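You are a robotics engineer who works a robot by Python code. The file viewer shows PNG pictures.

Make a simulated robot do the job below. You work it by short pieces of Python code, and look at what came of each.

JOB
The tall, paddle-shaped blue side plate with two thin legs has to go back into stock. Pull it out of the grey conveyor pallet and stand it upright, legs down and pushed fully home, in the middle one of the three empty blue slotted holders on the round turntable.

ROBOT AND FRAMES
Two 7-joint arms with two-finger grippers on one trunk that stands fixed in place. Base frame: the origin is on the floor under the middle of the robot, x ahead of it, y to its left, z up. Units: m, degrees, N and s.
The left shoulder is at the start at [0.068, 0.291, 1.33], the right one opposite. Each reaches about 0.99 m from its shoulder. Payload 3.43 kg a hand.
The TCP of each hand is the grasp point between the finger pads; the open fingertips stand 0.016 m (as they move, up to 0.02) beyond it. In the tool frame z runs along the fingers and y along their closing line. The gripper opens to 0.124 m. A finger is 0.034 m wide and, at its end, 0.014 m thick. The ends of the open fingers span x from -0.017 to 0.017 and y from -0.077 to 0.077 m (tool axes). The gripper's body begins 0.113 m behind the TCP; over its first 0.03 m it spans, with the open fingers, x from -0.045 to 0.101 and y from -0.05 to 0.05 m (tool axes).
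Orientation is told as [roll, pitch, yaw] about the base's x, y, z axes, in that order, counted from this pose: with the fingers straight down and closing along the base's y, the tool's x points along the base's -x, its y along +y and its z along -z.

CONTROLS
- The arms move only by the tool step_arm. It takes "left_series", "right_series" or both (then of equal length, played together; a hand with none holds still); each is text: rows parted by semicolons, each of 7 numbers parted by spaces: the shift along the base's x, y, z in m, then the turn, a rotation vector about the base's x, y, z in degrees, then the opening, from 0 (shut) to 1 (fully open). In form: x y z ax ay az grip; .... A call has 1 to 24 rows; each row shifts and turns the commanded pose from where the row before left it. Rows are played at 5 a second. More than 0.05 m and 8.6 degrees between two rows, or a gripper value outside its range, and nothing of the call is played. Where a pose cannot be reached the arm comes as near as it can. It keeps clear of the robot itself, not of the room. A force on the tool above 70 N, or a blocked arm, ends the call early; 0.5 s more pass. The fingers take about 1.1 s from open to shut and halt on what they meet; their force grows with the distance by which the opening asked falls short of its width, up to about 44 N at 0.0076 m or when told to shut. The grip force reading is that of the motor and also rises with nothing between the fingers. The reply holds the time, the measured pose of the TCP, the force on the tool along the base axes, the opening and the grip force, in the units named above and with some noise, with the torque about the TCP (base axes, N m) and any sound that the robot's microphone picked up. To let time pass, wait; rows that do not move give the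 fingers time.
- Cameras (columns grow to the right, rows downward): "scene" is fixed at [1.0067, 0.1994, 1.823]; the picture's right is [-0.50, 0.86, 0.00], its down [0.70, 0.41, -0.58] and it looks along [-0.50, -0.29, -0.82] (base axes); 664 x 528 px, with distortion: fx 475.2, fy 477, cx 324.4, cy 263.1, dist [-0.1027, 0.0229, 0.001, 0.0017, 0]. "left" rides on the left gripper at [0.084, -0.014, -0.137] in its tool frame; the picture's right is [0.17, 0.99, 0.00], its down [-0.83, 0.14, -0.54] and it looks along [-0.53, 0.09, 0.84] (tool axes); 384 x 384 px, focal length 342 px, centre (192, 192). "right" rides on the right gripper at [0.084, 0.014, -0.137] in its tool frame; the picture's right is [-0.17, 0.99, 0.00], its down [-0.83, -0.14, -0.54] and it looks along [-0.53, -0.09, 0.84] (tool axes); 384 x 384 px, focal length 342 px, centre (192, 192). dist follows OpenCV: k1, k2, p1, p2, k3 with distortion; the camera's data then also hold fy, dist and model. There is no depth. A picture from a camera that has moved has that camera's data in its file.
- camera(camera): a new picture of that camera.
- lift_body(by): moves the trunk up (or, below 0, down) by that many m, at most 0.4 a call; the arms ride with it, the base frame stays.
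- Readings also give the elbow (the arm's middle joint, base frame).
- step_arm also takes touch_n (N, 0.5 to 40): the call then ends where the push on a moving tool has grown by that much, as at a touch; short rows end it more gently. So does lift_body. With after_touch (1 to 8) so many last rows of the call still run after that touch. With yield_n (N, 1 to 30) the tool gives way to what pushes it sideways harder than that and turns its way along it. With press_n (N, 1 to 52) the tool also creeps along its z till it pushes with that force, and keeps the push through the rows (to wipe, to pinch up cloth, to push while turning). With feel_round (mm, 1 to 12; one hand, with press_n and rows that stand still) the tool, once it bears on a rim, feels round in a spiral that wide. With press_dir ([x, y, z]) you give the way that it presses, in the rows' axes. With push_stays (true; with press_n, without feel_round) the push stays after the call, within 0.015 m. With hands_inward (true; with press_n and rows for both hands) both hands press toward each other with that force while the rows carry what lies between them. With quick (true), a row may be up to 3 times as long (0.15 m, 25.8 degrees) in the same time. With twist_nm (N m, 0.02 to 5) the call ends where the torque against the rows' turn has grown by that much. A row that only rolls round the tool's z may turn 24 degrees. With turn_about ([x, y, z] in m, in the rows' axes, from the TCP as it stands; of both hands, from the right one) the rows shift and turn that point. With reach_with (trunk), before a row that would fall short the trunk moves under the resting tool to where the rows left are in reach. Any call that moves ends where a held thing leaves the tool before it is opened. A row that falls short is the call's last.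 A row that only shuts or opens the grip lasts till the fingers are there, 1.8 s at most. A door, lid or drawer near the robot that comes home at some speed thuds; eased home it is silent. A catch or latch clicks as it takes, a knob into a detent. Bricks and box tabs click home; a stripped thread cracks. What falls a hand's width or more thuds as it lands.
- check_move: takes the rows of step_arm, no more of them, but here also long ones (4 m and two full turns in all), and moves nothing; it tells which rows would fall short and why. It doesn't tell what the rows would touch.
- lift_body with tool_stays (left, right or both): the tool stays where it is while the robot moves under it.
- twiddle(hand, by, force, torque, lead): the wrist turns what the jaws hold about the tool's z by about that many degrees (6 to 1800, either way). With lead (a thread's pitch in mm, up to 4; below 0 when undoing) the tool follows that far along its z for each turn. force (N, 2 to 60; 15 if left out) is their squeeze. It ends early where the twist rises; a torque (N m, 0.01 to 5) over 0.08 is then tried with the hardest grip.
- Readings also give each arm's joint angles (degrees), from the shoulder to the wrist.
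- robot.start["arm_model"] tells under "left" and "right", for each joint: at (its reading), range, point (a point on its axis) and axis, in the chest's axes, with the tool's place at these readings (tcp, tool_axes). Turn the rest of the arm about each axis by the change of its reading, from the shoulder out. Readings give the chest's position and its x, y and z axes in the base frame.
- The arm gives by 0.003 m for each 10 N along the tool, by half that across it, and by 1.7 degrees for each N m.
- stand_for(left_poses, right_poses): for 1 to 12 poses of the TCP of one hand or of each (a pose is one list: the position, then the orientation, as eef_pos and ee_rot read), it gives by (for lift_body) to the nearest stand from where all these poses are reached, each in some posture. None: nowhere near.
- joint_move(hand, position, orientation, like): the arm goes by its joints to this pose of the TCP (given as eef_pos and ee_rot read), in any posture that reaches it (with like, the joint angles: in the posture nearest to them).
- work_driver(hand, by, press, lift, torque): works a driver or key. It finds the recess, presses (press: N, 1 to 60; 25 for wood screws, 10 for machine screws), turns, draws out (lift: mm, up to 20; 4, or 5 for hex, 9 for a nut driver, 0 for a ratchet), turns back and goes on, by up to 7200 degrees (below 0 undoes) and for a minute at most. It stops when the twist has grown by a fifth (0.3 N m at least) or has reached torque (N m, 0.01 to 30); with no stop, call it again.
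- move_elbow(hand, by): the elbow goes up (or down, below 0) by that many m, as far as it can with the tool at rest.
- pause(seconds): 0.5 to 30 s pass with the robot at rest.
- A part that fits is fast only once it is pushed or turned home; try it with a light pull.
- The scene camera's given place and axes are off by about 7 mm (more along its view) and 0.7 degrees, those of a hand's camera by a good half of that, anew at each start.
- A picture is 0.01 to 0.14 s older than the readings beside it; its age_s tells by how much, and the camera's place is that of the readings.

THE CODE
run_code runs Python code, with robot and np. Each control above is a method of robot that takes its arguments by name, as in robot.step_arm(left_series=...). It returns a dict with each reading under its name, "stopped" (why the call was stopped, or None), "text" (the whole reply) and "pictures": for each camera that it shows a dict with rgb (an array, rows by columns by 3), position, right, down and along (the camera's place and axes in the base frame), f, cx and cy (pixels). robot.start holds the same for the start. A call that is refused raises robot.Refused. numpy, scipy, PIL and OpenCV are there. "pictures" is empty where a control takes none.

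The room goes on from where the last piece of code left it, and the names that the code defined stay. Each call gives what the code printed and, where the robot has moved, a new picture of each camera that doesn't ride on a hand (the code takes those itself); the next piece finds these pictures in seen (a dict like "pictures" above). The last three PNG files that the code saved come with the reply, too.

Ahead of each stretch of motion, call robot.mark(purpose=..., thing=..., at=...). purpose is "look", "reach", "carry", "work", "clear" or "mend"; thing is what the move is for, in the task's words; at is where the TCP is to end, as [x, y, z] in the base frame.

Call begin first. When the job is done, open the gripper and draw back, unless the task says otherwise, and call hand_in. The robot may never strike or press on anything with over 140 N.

Request:
begin()

```text
The code runs in /workdir/runs/start0.
t: 0.0
left_eef_pos: [0.4312, 0.0467, 1.2908]
left_ee_rot: [0.1, 0.0, 0.0]
left_ft_force: [-0.2, -0.2, 0.9]
left_ft_torque: [-0.01, 0.02, 0.0]
left_finger_gap: 0.1241
left_gripper_force: 0.0
left_joint angles: [167.5, 8.9, -106.6, 104.5, -67.9, 48.6, -172.5]
left_elbow: [0.3095, 0.3186, 1.6352]
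right_eef_pos: [0.4656, -0.3979, 1.2823]
right_ee_rot: [0.0, 0.1, 0.0]
right_ft_force: [0.2, 0.0, -0.5]
right_ft_torque: [-0.02, 0.02, 0.04]
right_finger_gap: 0.1236
right_gripper_force: 0.1
right_joint angles: [4.3, 140.2, 36.0, 109.5, -75.9, 44.7, 140.5]
right_elbow: [0.1999, -0.5239, 1.6099]
trunk travel left (down, up): [-0.484, 0.107]
chest position: [0.0508, 0.0001, 1.3389]
chest axes: [[0.9101, -0.0002, -0.4144], [0.0002, 1.0, 0.0], [0.4144, -0.0001, 0.9101]]
at 0 s; pictures: scene
```

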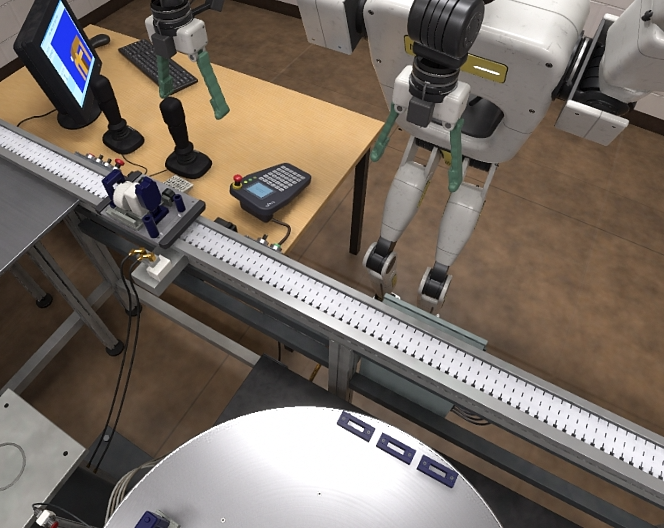

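```python
from PIL import Image
import cv2
print(robot.start.keys())
print(robot.start['arm_model'])
P={}
for c in ['scene','left','right']:
    r=robot.camera(camera=c)
    P[c]=r['pictures'][c]
    print({k:v for k,v in P[c].items() if k!='rgb'})
def crop(p,box,s,name):
    im=Image.fromarray(p['rgb'] if isinstance(p,dict) else p).crop(box)
    im=im.resize((im.width*s,im.height*s),Image.BICUBIC); im.save(name)
crop(P['scene'],(80,140,230,290),6,'a.png')
crop(P['left'],(0,0,384,384),2,'b.png')
crop(P['right'],(0,0,384,384),2,'c.png')
```

```text
dict_keys(['stopped', 'text', 't', 'left_eef_pos', 'left_ee_rot', 'left_ft_force', 'left_ft_torque', 'left_finger_gap', 'left_gripper_force', 'left_joint angles', 'left_elbow', 'right_eef_pos', 'right_ee_rot', 'right_ft_force', 'right_ft_torque', 'right_finger_gap', 'right_gripper_force', 'right_joint angles', 'right_elbow', 'trunk travel left (down, up)', 'chest position', 'chest axes', 'pictures', 'arm_model'])
{'left': {'at': [167.48, 8.88, -106.56, 104.45, -67.9, 48.63, -172.46], 'range': [[-66.0, 170.0], [-23.0, 147.0], [-147.0, 147.0], [2.0, 144.0], [-84.0, 84.0], [-115.0, 115.0], [-172.0, 172.0]], 'point': [[0.02, 0.216, 0.0], [0.02, 0.291, 0.0], [0.0447, 0.3088, 0.1113], [0.1124, 0.32, 0.3738], [0.1895, 0.0545, 0.3603], [0.2658, 0.0466, 0.3368], [0.2887, 0.0466, 0.2867]], 'axis': [[0.0, -1.0, 0.0], [-0.9762, 0.0, 0.2169], [-0.2143, -0.1544, -0.9645], [0.9261, 0.2817, -0.2508], [-0.2849, 0.0868, -0.9546], [0.1195, 0.9913, 0.0545], [-0.4147, 0.0, 0.9099]], 'slides': [False, False, False, False, False, False, False], 'tcp': [0.3675, 0.0466, 0.1138], 'tool_axes': [[-0.9099, 0.0001, -0.4147], [0.0001, 1.0, 0.0], [0.4147, 0.0, -0.9099]]}, 'right': {'at': [4.26, 140.23, 35.95, 109.54, -75.9, 44.73, 140.53], 'range': [[-66.0,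 170.0], [-23.0, 147.0], [-147.0, 147.0], [2.0, 144.0], [-84.0, 84.0], [-115.0, 115.0], [-172.0, 172.0]], 'point': [[0.02, -0.2161, 0.0], [0.02, -0.291, 0.0], [0.0134, -0.3648, 0.0885], [0.0231, -0.5226, 0.3089], [0.2369, -0.3614, 0.3789], [0.3002, -0.3973, 0.3451], [0.323, -0.3974, 0.295]], 'axis': [[0.0, -1.0, 0.0], [-0.9972, 0.0, -0.0743], [-0.0571, -0.6397, 0.7665], [-0.6239, 0.6222, 0.4728], [0.2069, -0.4519, 0.8677], [0.5789, 0.7715, 0.2638], [0.4147, 0.0, -0.91]], 'slides': [False, False, False, False, False, False, False], 'tcp': [0.4018, -0.3974, 0.1221], 'tool_axes': [[-0.91, 0.0006, -0.4147], [0.0006, 1.0, 0.0002], [0.4147, 0.0, -0.91]]}}
{'position': array([1.0067, 0.1994, 1.823 ]), 'right': array([-0.5037,  0.8639,  0.    ]), 'down': array([ 0.705 ,  0.4111, -0.5779]), 'along': array([-0.4992, -0.2911, -0.8161]), 'f': 475.2, 'cx': 324.4, 'cy': 263.1, 'fy': 477.0, 'dist': array([-0.1027,  0.0229,  0.001 ,  0.0017,  0.    ]), 'model': 'radial', 'age_s': 0.035}
{'position': array([0.3462, 0.032 , 1.4258]), 'right': array([-0.1663,  0.986 ,  0.0013]), 'down': array([0.8302, 0.1393, 0.5398]), 'along': array([ 0.5322,  0.0909, -0.8418]), 'f': 341.5, 'cx': 192.0, 'cy': 192.0, 'age_s': 0.031}
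{'position': array([ 0.3818, -0.3835,  1.4202]), 'right': array([1.665e-01, 9.860e-01, 2.000e-04]), 'down': array([ 0.8306, -0.1403,  0.5391]), 'along': array([ 0.5315, -0.0895, -0.8423]), 'f': 341.5, 'cx': 192.0, 'cy': 192.0, 'age_s': 0.014}
at 0 s; pictures: a.png, b.png, c.png
```

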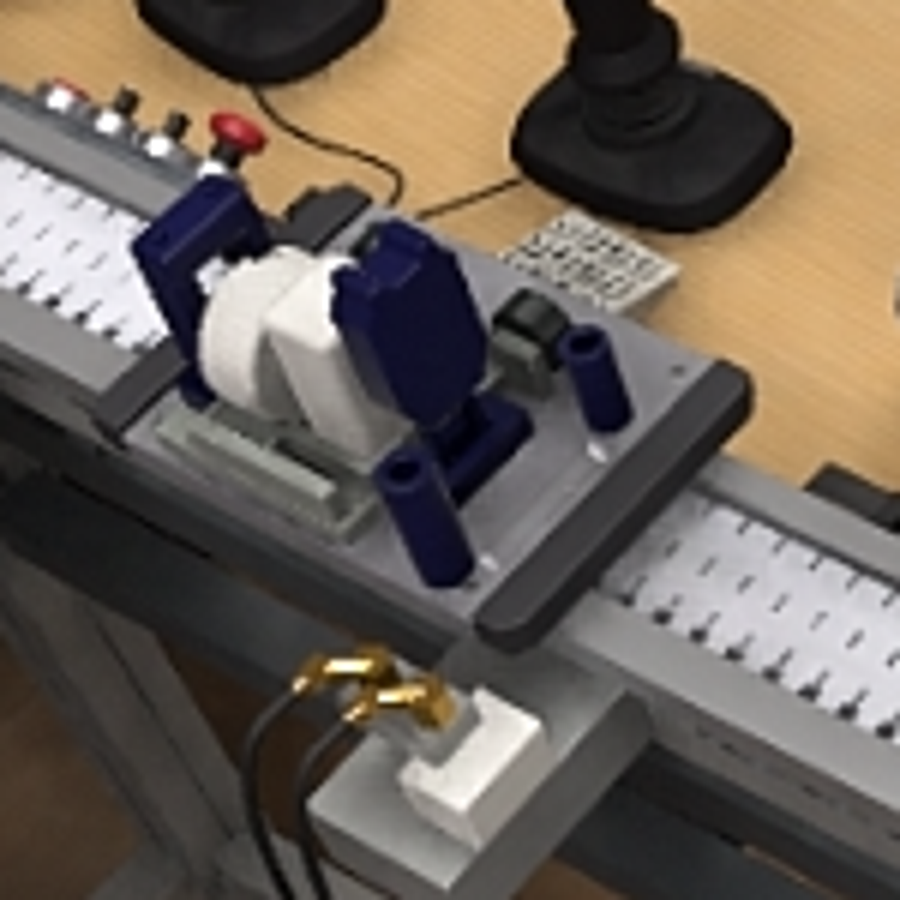

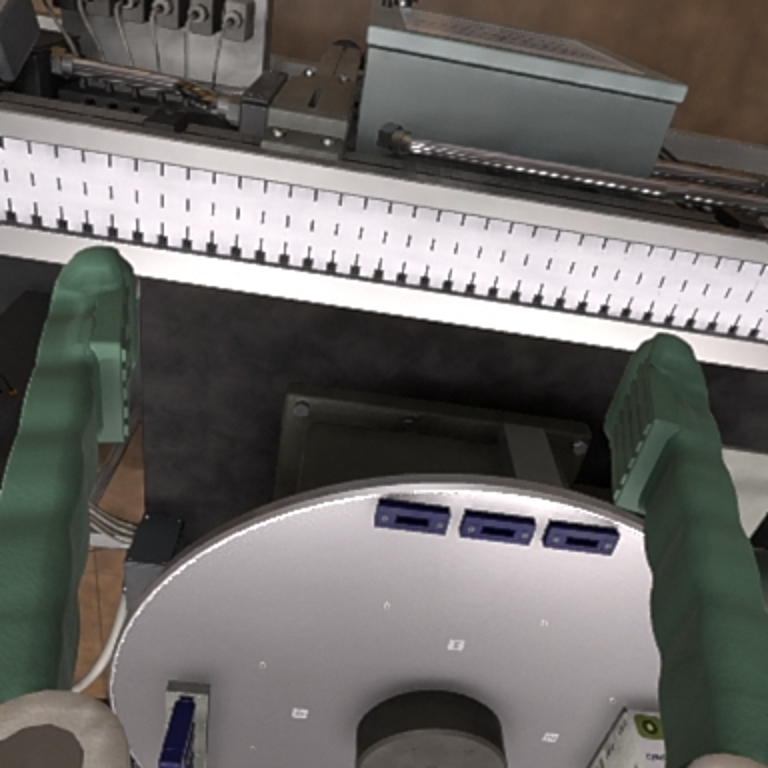

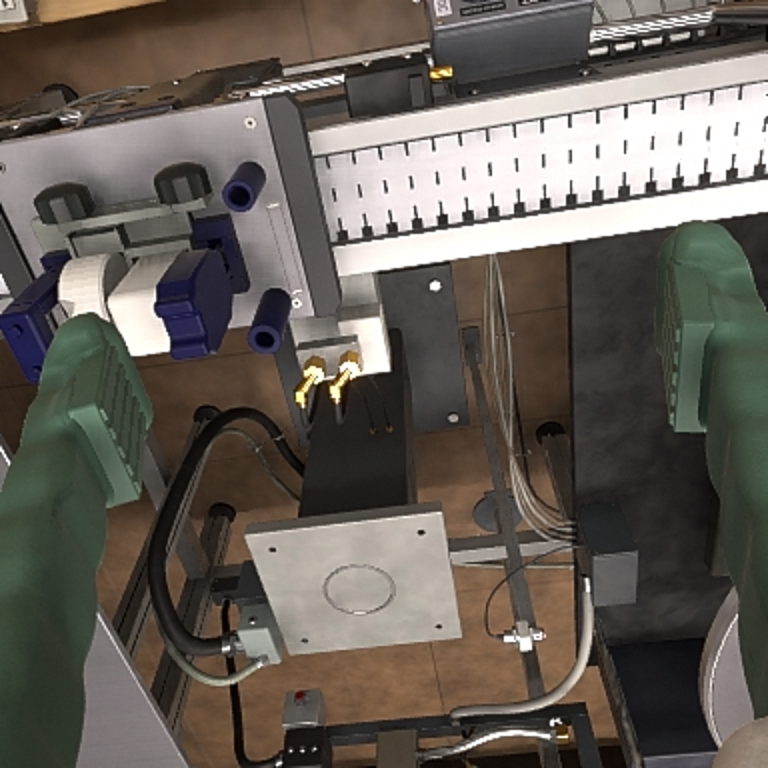

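```python
crop(P['right'],(0,70,160,210),6,'a.png')
crop(P['left'],(175,230,325,300),7,'b.png')
crop(P['scene'],(325,395,475,500),7,'c.png')
```

```text
at 0 s; pictures: a.png, b.png, c.png
```

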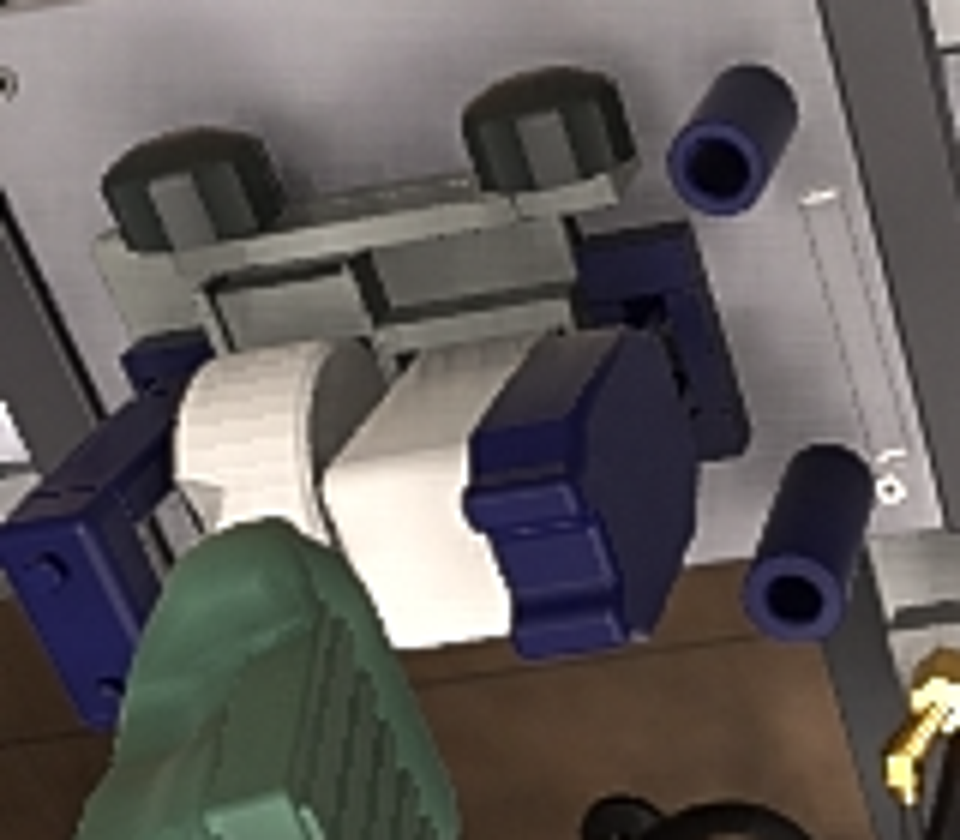

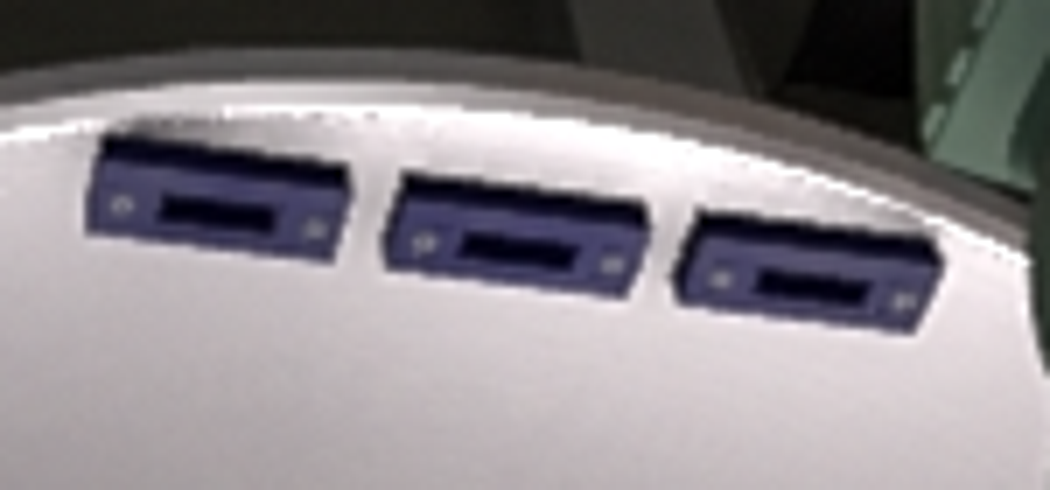

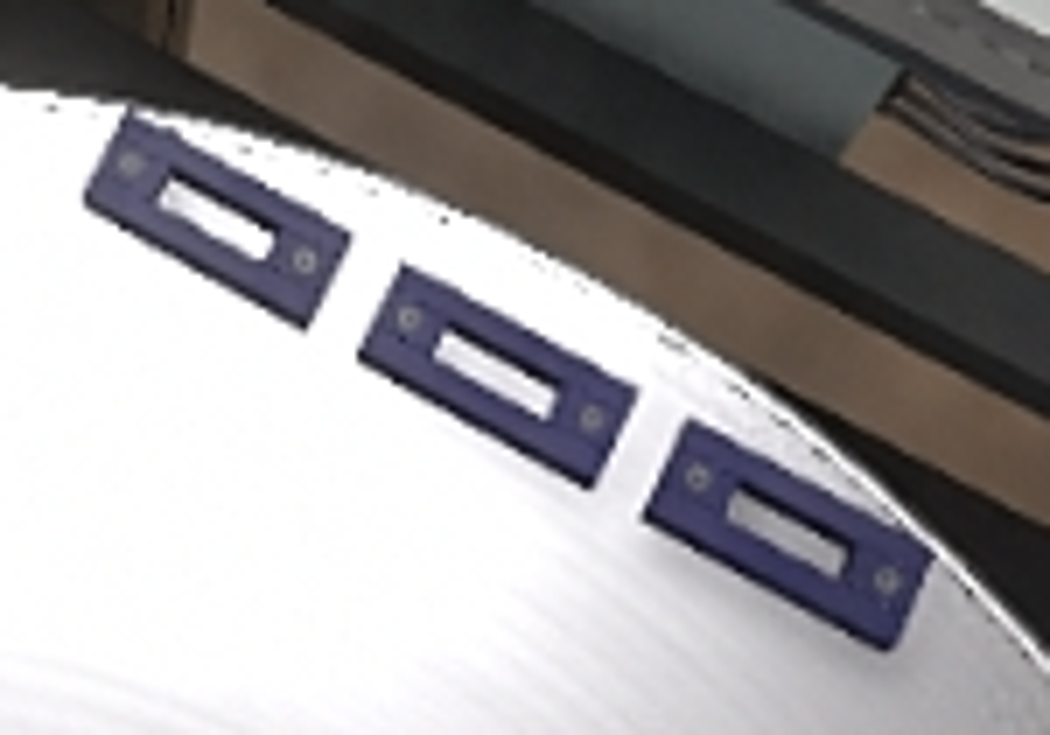

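```python
def ray(p,uv):
    u,v=uv
    x=(u-p['cx'])/p['f']; y=(v-p['cy'])/p.get('fy',p['f'])
    if 'dist' in p:
        K=np.array([[p['f'],0,p['cx']],[0,p['fy'],p['cy']],[0,0,1]])
        x,y=cv2.undistortPoints(np.array([[[u,v]]],float),K,np.array(p['dist']))[0,0]
    d=x*np.array(p['right'])+y*np.array(p['down'])+np.array(p['along'])
    return np.array(p['position']),d/np.linalg.norm(d)
def proj(p,X):
    X=np.atleast_2d(X)-p['position']
    c=np.stack([X@p['right'],X@p['down'],X@p['along']],1)
    if 'dist' in p:
        K=np.array([[p['f'],0,p['cx']],[0,p['fy'],p['cy']],[0,0,1]])
        return cv2.projectPoints(c,np.zeros(3),np.zeros(3),K,np.array(p['dist']))[0][:,0]
    return np.stack([p['cx']+p['f']*c[:,0]/c[:,2],p['cy']+p['f']*c[:,1]/c[:,2]],1)
def tri(obs):
    A=np.zeros((3,3));b=np.zeros(3);R=[ray(*o) for o in obs]
    for o,d in R:
        M=np.eye(3)-np.outer(d,d);A+=M;b+=M@o
    X=np.linalg.solve(A,b)
    return X,[float(np.linalg.norm(np.cross(X-o,d))) for o,d in R]
def onz(p,uv,z):
    o,d=ray(p,uv);return o+d*(z-o[2])/d[2]
np.set_printoptions(precision=4,suppress=True)
L=lambda u,v:(175+u/7,230+v/7)
S=lambda u,v:(325+u/7,395+v/7)
ls=[(122,205),(315,229),(425,242),(612,265),(720,278),(903,301)]
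ss=[(131,163),(304,260),(408,318),(591,417),(698,477),(887,579)]
for a,b in zip(ls,ss): print(tri([(P['left'],L(*a)),(P['scene'],S(*b))]))
R=lambda u,v:(u/6,70+v/6)
S2=lambda u,v:(80+u/6,140+v/6)
print('tubes')
for a,b in [((717,166),(585,343)),((795,598),(403,467)),((691,222),(530,415))]: print(tri([(P['right'],R(*a)),(P['scene'],S2(*b))]))
print('screw',tri([(P['right'],(125,61.5)),(P['scene'],S2(679,371))]))
print('top')
for a,b in [((572,485),(422,232)),((625,645),(368,290)),((468,495),(392,220)),((520,657),(335,275))]: print(tri([(P['right'],R(*a)),(P['scene'],S2(*b))]))
```

```text
(array([0.7656, 0.1013, 0.9832]), [0.0027488752235579022, 0.002748875223557857])
(array([0.7653, 0.1507, 0.9835]), [0.0028943541972859567, 0.002894354197285877])
(array([0.7651, 0.1795, 0.9835]), [0.002706167386546597, 0.0027061673865466243])
(array([0.7645, 0.2288, 0.9839]), [0.002359653931648891, 0.002359653931648912])
(array([0.7645, 0.2575, 0.9838]), [0.002378707153053853, 0.002378707153054018])
(array([0.7641, 0.3066, 0.9843]), [0.002159939140953044, 0.002159939140952726])
tubes
(array([ 0.5025, -0.5025,  0.9836]), [0.005153108195310778, 0.005153108195310488])
(array([ 0.5989, -0.5079,  1.0008]), [0.004370771379417556, 0.004370771379417309])
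(array([ 0.5244, -0.5226,  0.9496]), [0.006742162647512534, 0.006742162647512433])
screw (array([ 0.4682, -0.4931,  0.9402]), [0.005486776601467913, 0.005486776601467986])
top
(array([ 0.5374, -0.5283,  1.0622]), [0.0063034081520186, 0.0063034081520184325])
(array([ 0.5716, -0.5266,  1.0633]), [0.004212912319855726, 0.004212912319855639])
(array([ 0.5364, -0.5489,  1.0585]), [0.004553973373464647, 0.004553973373464607])
(array([ 0.5709, -0.548 ,  1.0608]), [0.002526120833495051, 0.002526120833494966])
at 0 s; pictures: none, as the robot has not moved
```

```python
from scipy.spatial.transform import Rotation as Rot
R0=np.diag([-1.,1,-1])
def Rtool(rpy): return Rot.from_euler('xyz',rpy,degrees=True).as_matrix()@R0
def rpy_of(Rm): return Rot.from_matrix(Rm@R0.T).as_euler('xyz',degrees=True)
for pitch in [0,-15,-30,-45]:
  for y0,y1 in [(0,90),(-90,0)]:
    poses=[[0.555,-0.535,1.045,0,pitch,y0],[0.555,-0.535,1.15,0,pitch,y0],[0.765,0.204,1.08,0,pitch,y1],[0.765,0.204,1.14,0,pitch,y1]]
    try:
        r=robot.stand_for(right_poses=poses); print(pitch,y0,Rtool([0,pitch,y0])[:,2],r['text'])
    except Exception as e: print(pitch,y0,e)
crop(P['scene'],(115,165,175,230),14,'a.png')
crop(P['left'],(60,320,130,384),10,'b.png')
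crop(P['scene'],(120,490,200,528),10,'c.png')
```

```text
0 0 [ 0.  0. -1.] by: None
0 -90 [ 0.  0. -1.] by: None
-15 0 [ 0.2588  0.     -0.9659] by: None
-15 -90 [ 0.     -0.2588 -0.9659] by: None
-30 0 [ 0.5    0.    -0.866] by: None
-30 -90 [ 0.    -0.5   -0.866] by: None
-45 0 [ 0.7071  0.     -0.7071] by: None
-45 -90 [ 0.     -0.7071 -0.7071] by: None
at 0 s; pictures: scene, a.png, b.png, c.png
```

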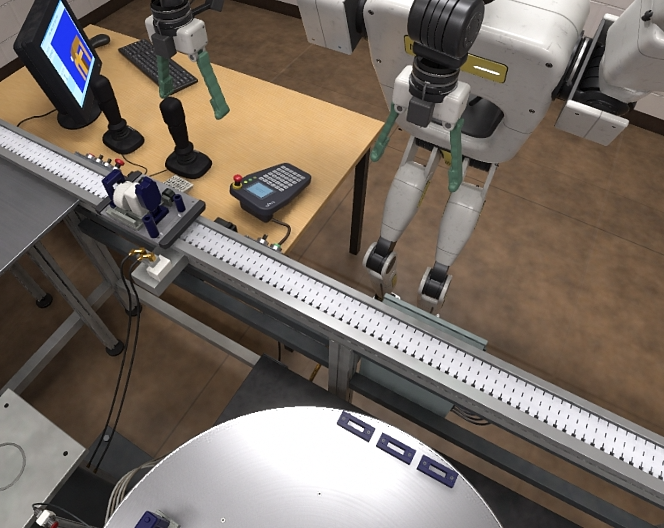

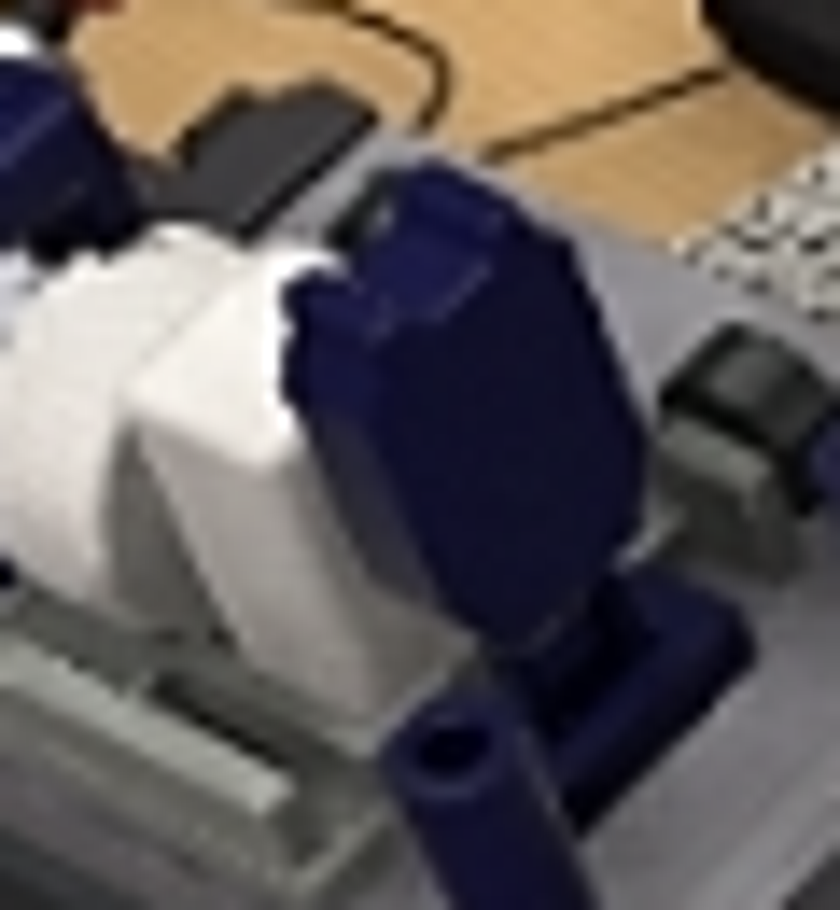

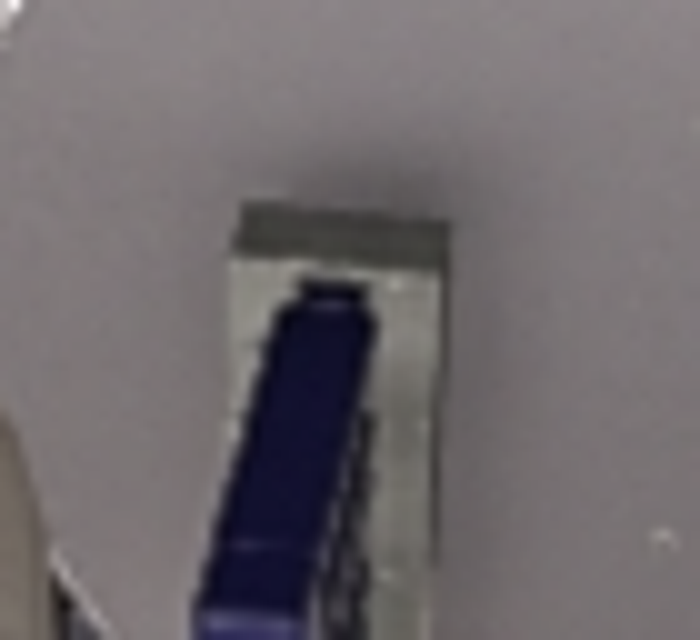

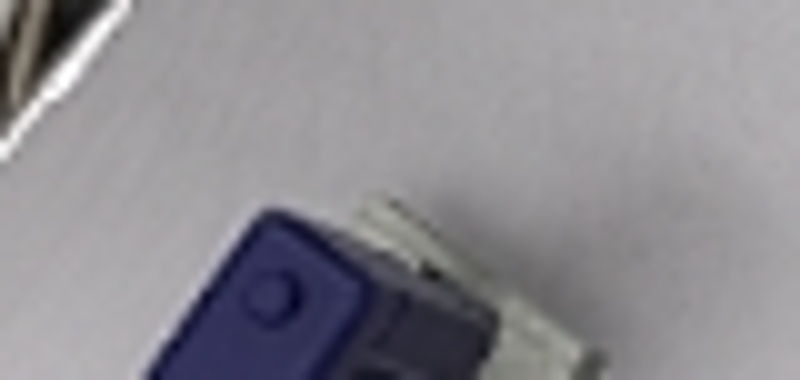

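```python
import time
def sf(hand,poses):
    try:
        r=robot.stand_for(**{hand+'_poses':poses}); return r['text']
    except Exception as e: return str(e)
t0=time.time()
for hand in ['right','left']:
  for pitch in [0,-20,-40,-60]:
    for yaw in [-90,0,90]:
        print(hand,pitch,yaw,'pick',sf(hand,[[0.555,-0.535,1.045,0,pitch,yaw]]),'| place',sf(hand,[[0.765,0.204,1.08,0,pitch,yaw]]))
print(time.time()-t0)
```

```text
right 0 -90 pick by: 0.0 | place by: None
right 0 0 pick by: 0.0 | place by: None
right 0 90 pick by: 0.0 | place by: None
right -20 -90 pick by: 0.0 | place by: None
right -20 0 pick by: 0.0 | place by: None
right -20 90 pick by: 0.0 | place by: None
right -40 -90 pick by: 0.1 | place by: None
right -40 0 pick by: 0.0 | place by: None
right -40 90 pick by: -0.1 | place by: None
right -60 -90 pick by: None | place by: None
right -60 0 pick by: 0.0 | place by: None
right -60 90 pick by: -0.2 | place by: None
left 0 -90 pick by: None | place by: -0.1
left 0 0 pick by: None | place by: -0.1
left 0 90 pick by: None | place by: -0.1
left -20 -90 pick by: None | place by: -0.1
left -20 0 pick by: None | place by: -0.1
left -20 90 pick by: None | place by: -0.1
left -40 -90 pick by: None | place by: -0.1
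left -40 0 pick by: None | place by: 0.0
left -40 90 pick by: None | place by: None
left -60 -90 pick by: None | place by: -0.3
left -60 0 pick by: None | place by: 0.0
left -60 90 pick by: None | place by: None
5.842327117919922
at 0 s; pictures: scene
```

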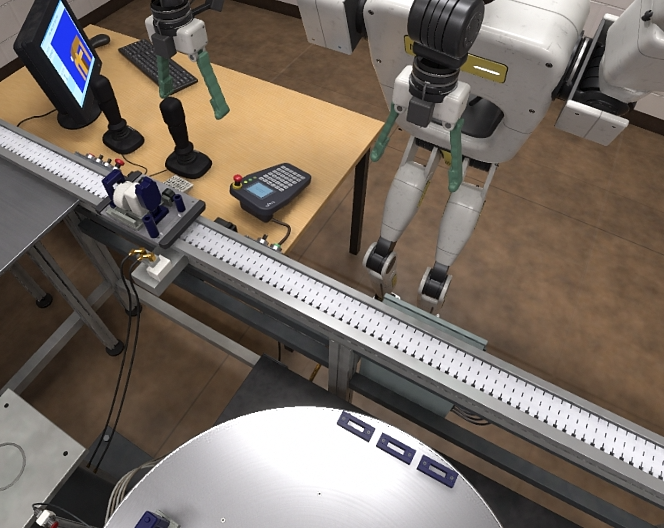

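```python
def avg(c,n=8):
    ims=[];ps=[]
    for i in range(n):
        r=robot.camera(camera=c); p=r['pictures'][c]; ims.append(p['rgb'].astype(float)); ps.append(p)
    q=dict(ps[-1]); q['rgbf']=np.mean(ims,0); q['rgb']=np.clip(q['rgbf']+.5,0,255).astype(np.uint8)
    for k in ['position','right','down','along']: q[k]=np.mean([p[k] for p in ps],0)
    q['r']={k:v for k,v in r.items() if k!='pictures'}
    return q
def cropg(p,box,s,name,g=0.6,pts=None,lines=None):
    a=(255*(np.clip(p['rgbf'],0,255)/255)**g).astype(np.uint8)
    im=Image.fromarray(a).crop(box); im=im.resize((im.width*s,im.height*s),Image.BICUBIC)
    a=np.array(im)
    f=lambda q:(int(round((q[0]-box[0])*s)),int(round((q[1]-box[1])*s)))
    if pts is not None:
        for q in pts: cv2.circle(a,f(q),3,(255,0,0),-1)
    if lines is not None:
        for l in lines:
            for q0,q1 in zip(l[:-1],l[1:]): cv2.line(a,f(q0),f(q1),(255,255,0),1,cv2.LINE_AA)
    Image.fromarray(a).save(name)
S0=avg('scene');L0=avg('left');R0p=avg('right')
print(R0p['r'].keys(), R0p['r']['text'])
cropg(S0,(100,160,185,240),11,'a.png')
cropg(R0p,(45,100,135,190),11,'b.png')
cropg(S0,(350,20,500,200),5,'c.png',g=0.8)
```

```text
dict_keys(['stopped', 'text', 'taken']) taken
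at 0 s; pictures: a.png, b.png, c.png
```

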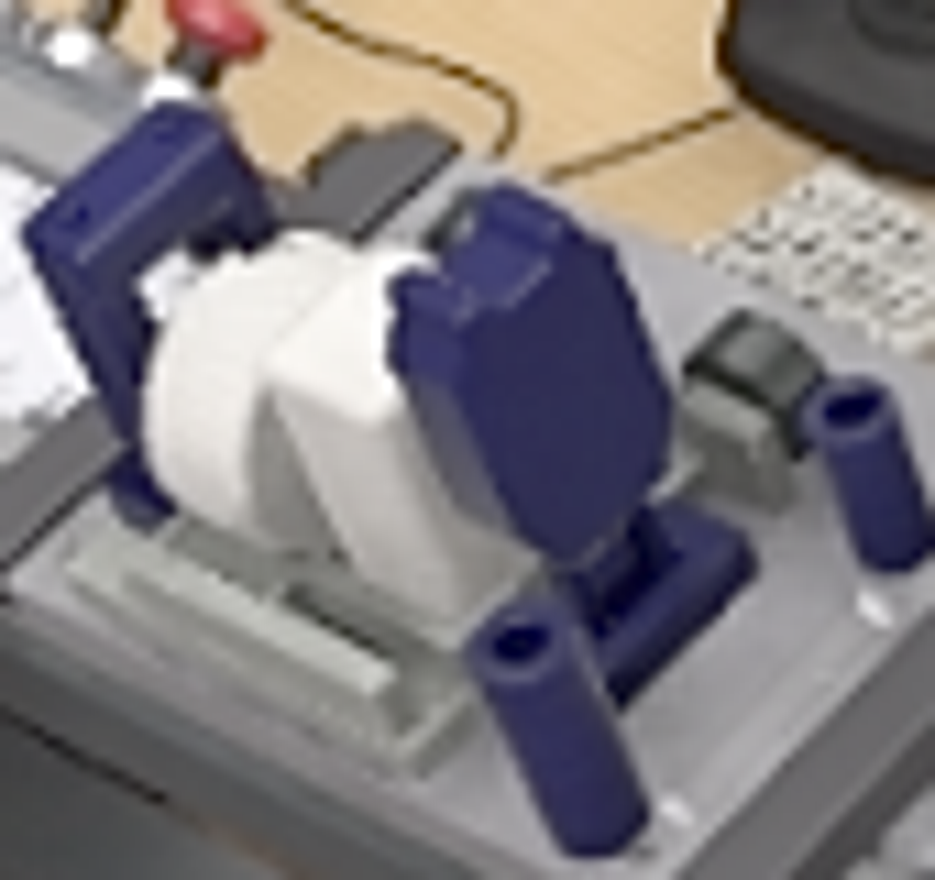

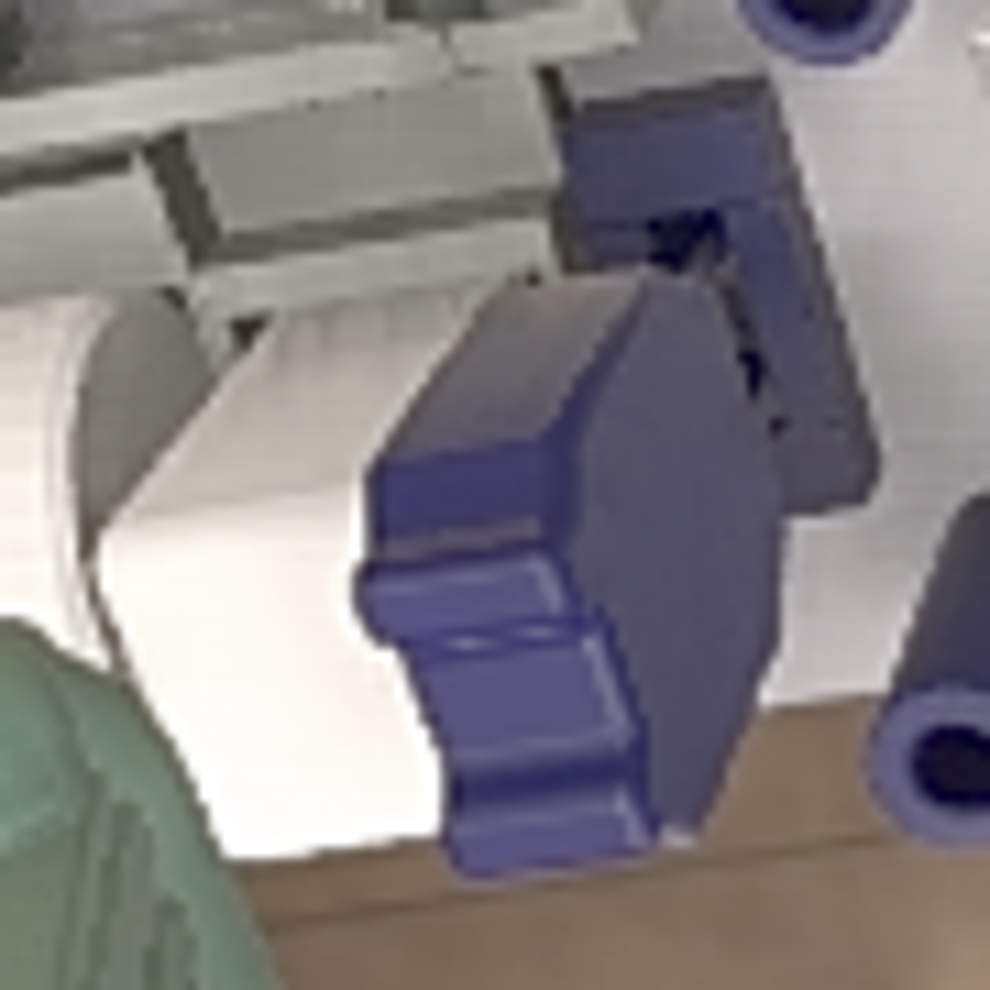

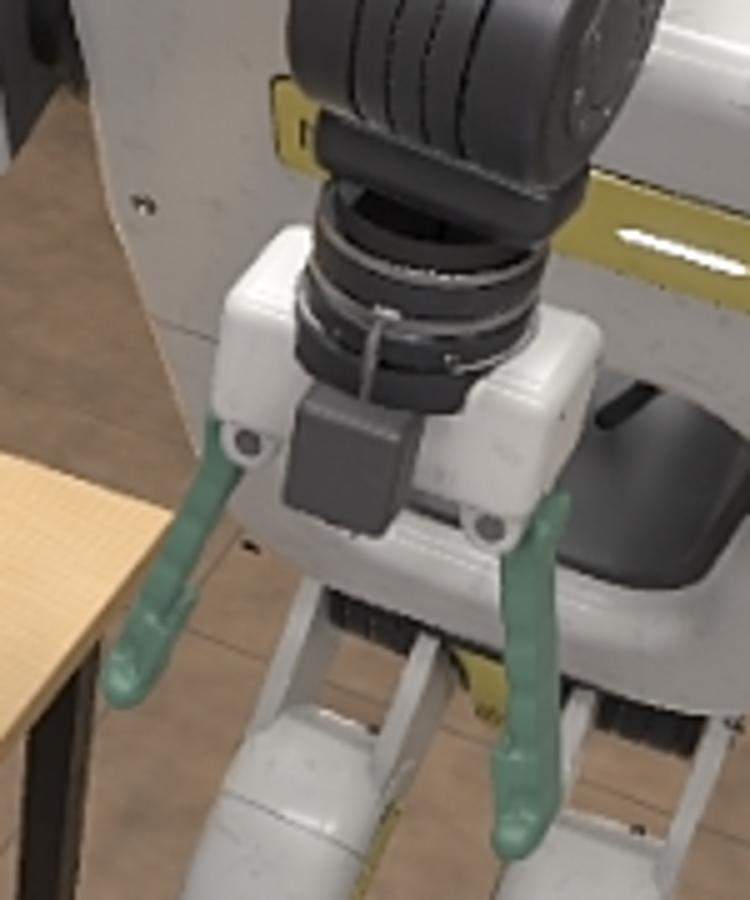

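```python
ST={h:dict(p=np.array(robot.start[h+'_eef_pos']),R=Rtool(robot.start[h+'_ee_rot']),g=1.0) for h in ['left','right']}
last=robot.start
def ease(n):
    t=np.arange(n+1)/n; return 3*t**2-2*t**3
def path(h,p,rpy=None,g=None,n=8,s=None):
    a=ST[h]; R1=a['R'] if rpy is None else (Rtool(rpy) if np.ndim(rpy)==1 else rpy); g=a['g'] if g is None else g
    rv=Rot.from_matrix(R1@a['R'].T).as_rotvec(); s=ease(n) if s is None else s
    return [(a['p']+(np.array(p)-a['p'])*k,Rot.from_rotvec(rv*k).as_matrix()@a['R'],a['g']+(g-a['g'])*k) for k in s[1:]]
def rows(h,W):
    p,Rm=ST[h]['p'],ST[h]['R'];out=[]
    for q,Rq,g in W:
        rv=Rot.from_matrix(Rq@Rm.T).as_rotvec(degrees=True);d=q-p
        out.append('%.5f %.5f %.5f %.3f %.3f %.3f %.3f'%(*d,*rv,min(1,max(0,g))));p,Rm=q,Rq
    return '; '.join(out)
def go(left=None,right=None,**kw):
    global last
    a={}
    if left is not None:a['left_series']=rows('left',left)
    if right is not None:a['right_series']=rows('right',right)
    r=robot.step_arm(**a,**kw);last=r
    for h,W in (('left',left),('right',right)):
        if W is not None: ST[h]=dict(p=np.array(W[-1][0]),R=W[-1][1],g=W[-1][2])
    print(r['text']);return r
def chk(left=None,right=None):
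    a={}
    if left is not None:a['left_series']=rows('left',left)
    if right is not None:a['right_series']=rows('right',right)
    r=robot.check_move(**a);print(r['text']);return r
W=path('right',[0.553,-0.535,1.135],[0,0,0],0.42,n=9)
r=chk(right=W)
robot.mark(purpose='reach',thing='blue side plate',at=[0.553,-0.535,1.048])
go(right=W)
R1p=avg('right')
cropg(R1p,(0,0,384,384),3,'a.png',g=0.75)
```

```text
every row is in reach
t: 2.2
left_eef_pos: [0.4313, 0.0467, 1.2908]
left_ee_rot: [0.1, 0.0, 0.0]
left_ft_force: [-0.6, 0.6, 0.1]
left_ft_torque: [-0.02, 0.0, -0.04]
left_finger_gap: 0.1241
left_gripper_force: 0.1
left_joint angles: [167.5, 8.9, -106.6, 104.4, -67.9, 48.6, -172.5]
left_elbow: [0.3095, 0.3186, 1.6352]
right_eef_pos: [0.5539, -0.5355, 1.1367]
right_ee_rot: [-0.1, 0.2, 0.1]
right_ft_force: [-0.7, -0.1, -0.7]
right_ft_torque: [0.0, 0.02, 0.01]
right_finger_gap: 0.0518
right_gripper_force: 0.0
right_joint angles: [-15.0, 135.7, 23.5, 89.4, -64.3, 33.7, 122.3]
right_elbow: [0.2715, -0.5504, 1.5313]
right joints allow a turn about the tool's z of: [50.0, -300.0]
trunk travel left (down, up): [-0.484, 0.107]
chest position: [0.0509, 0.0001, 1.3389]
chest axes: [[0.91, 0.0, -0.4145], [0.0, 1.0, 0.0], [0.4145, 0.0, 0.91]]
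at 2 s; pictures: scene, a.png
```

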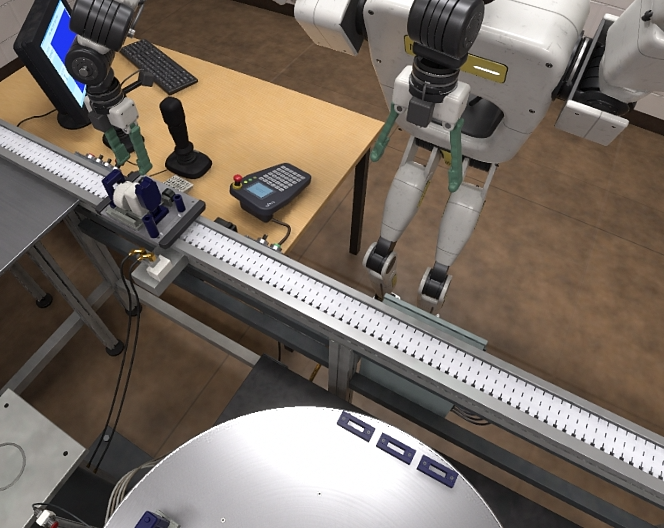

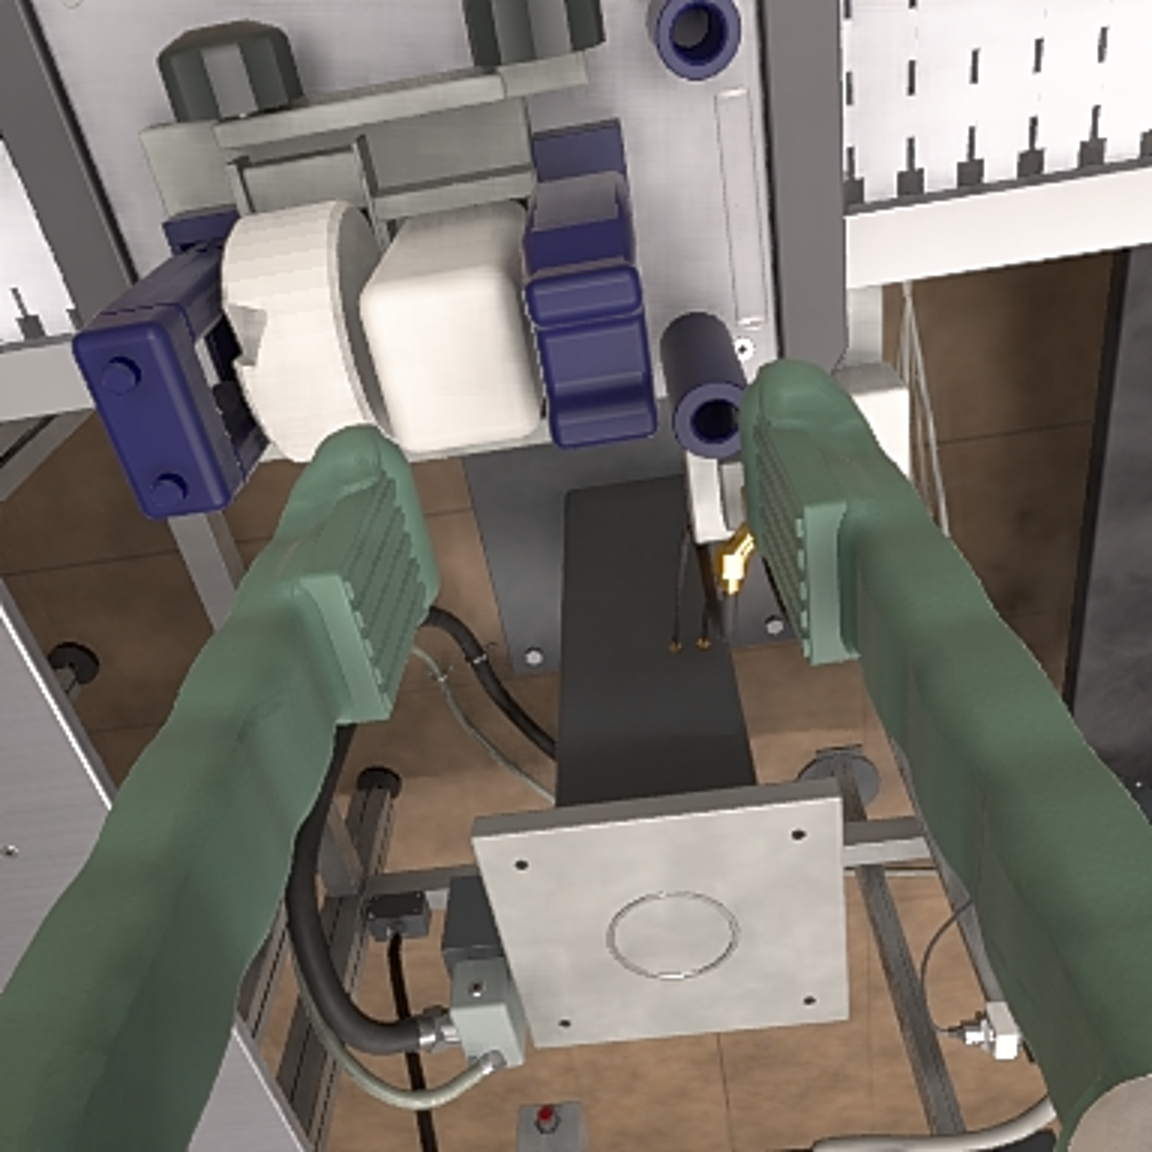

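```python
S1=avg('scene')
cropg(R1p,(150,30,270,160),8,'a.png',g=0.6)
cropg(R0p,(0,0,384,384),3,'b.png',g=0.75)
cropg(S1,(80,60,220,280),5,'c.png',g=0.7)
```

```text
at 2 s; pictures: a.png, b.png, c.png
```

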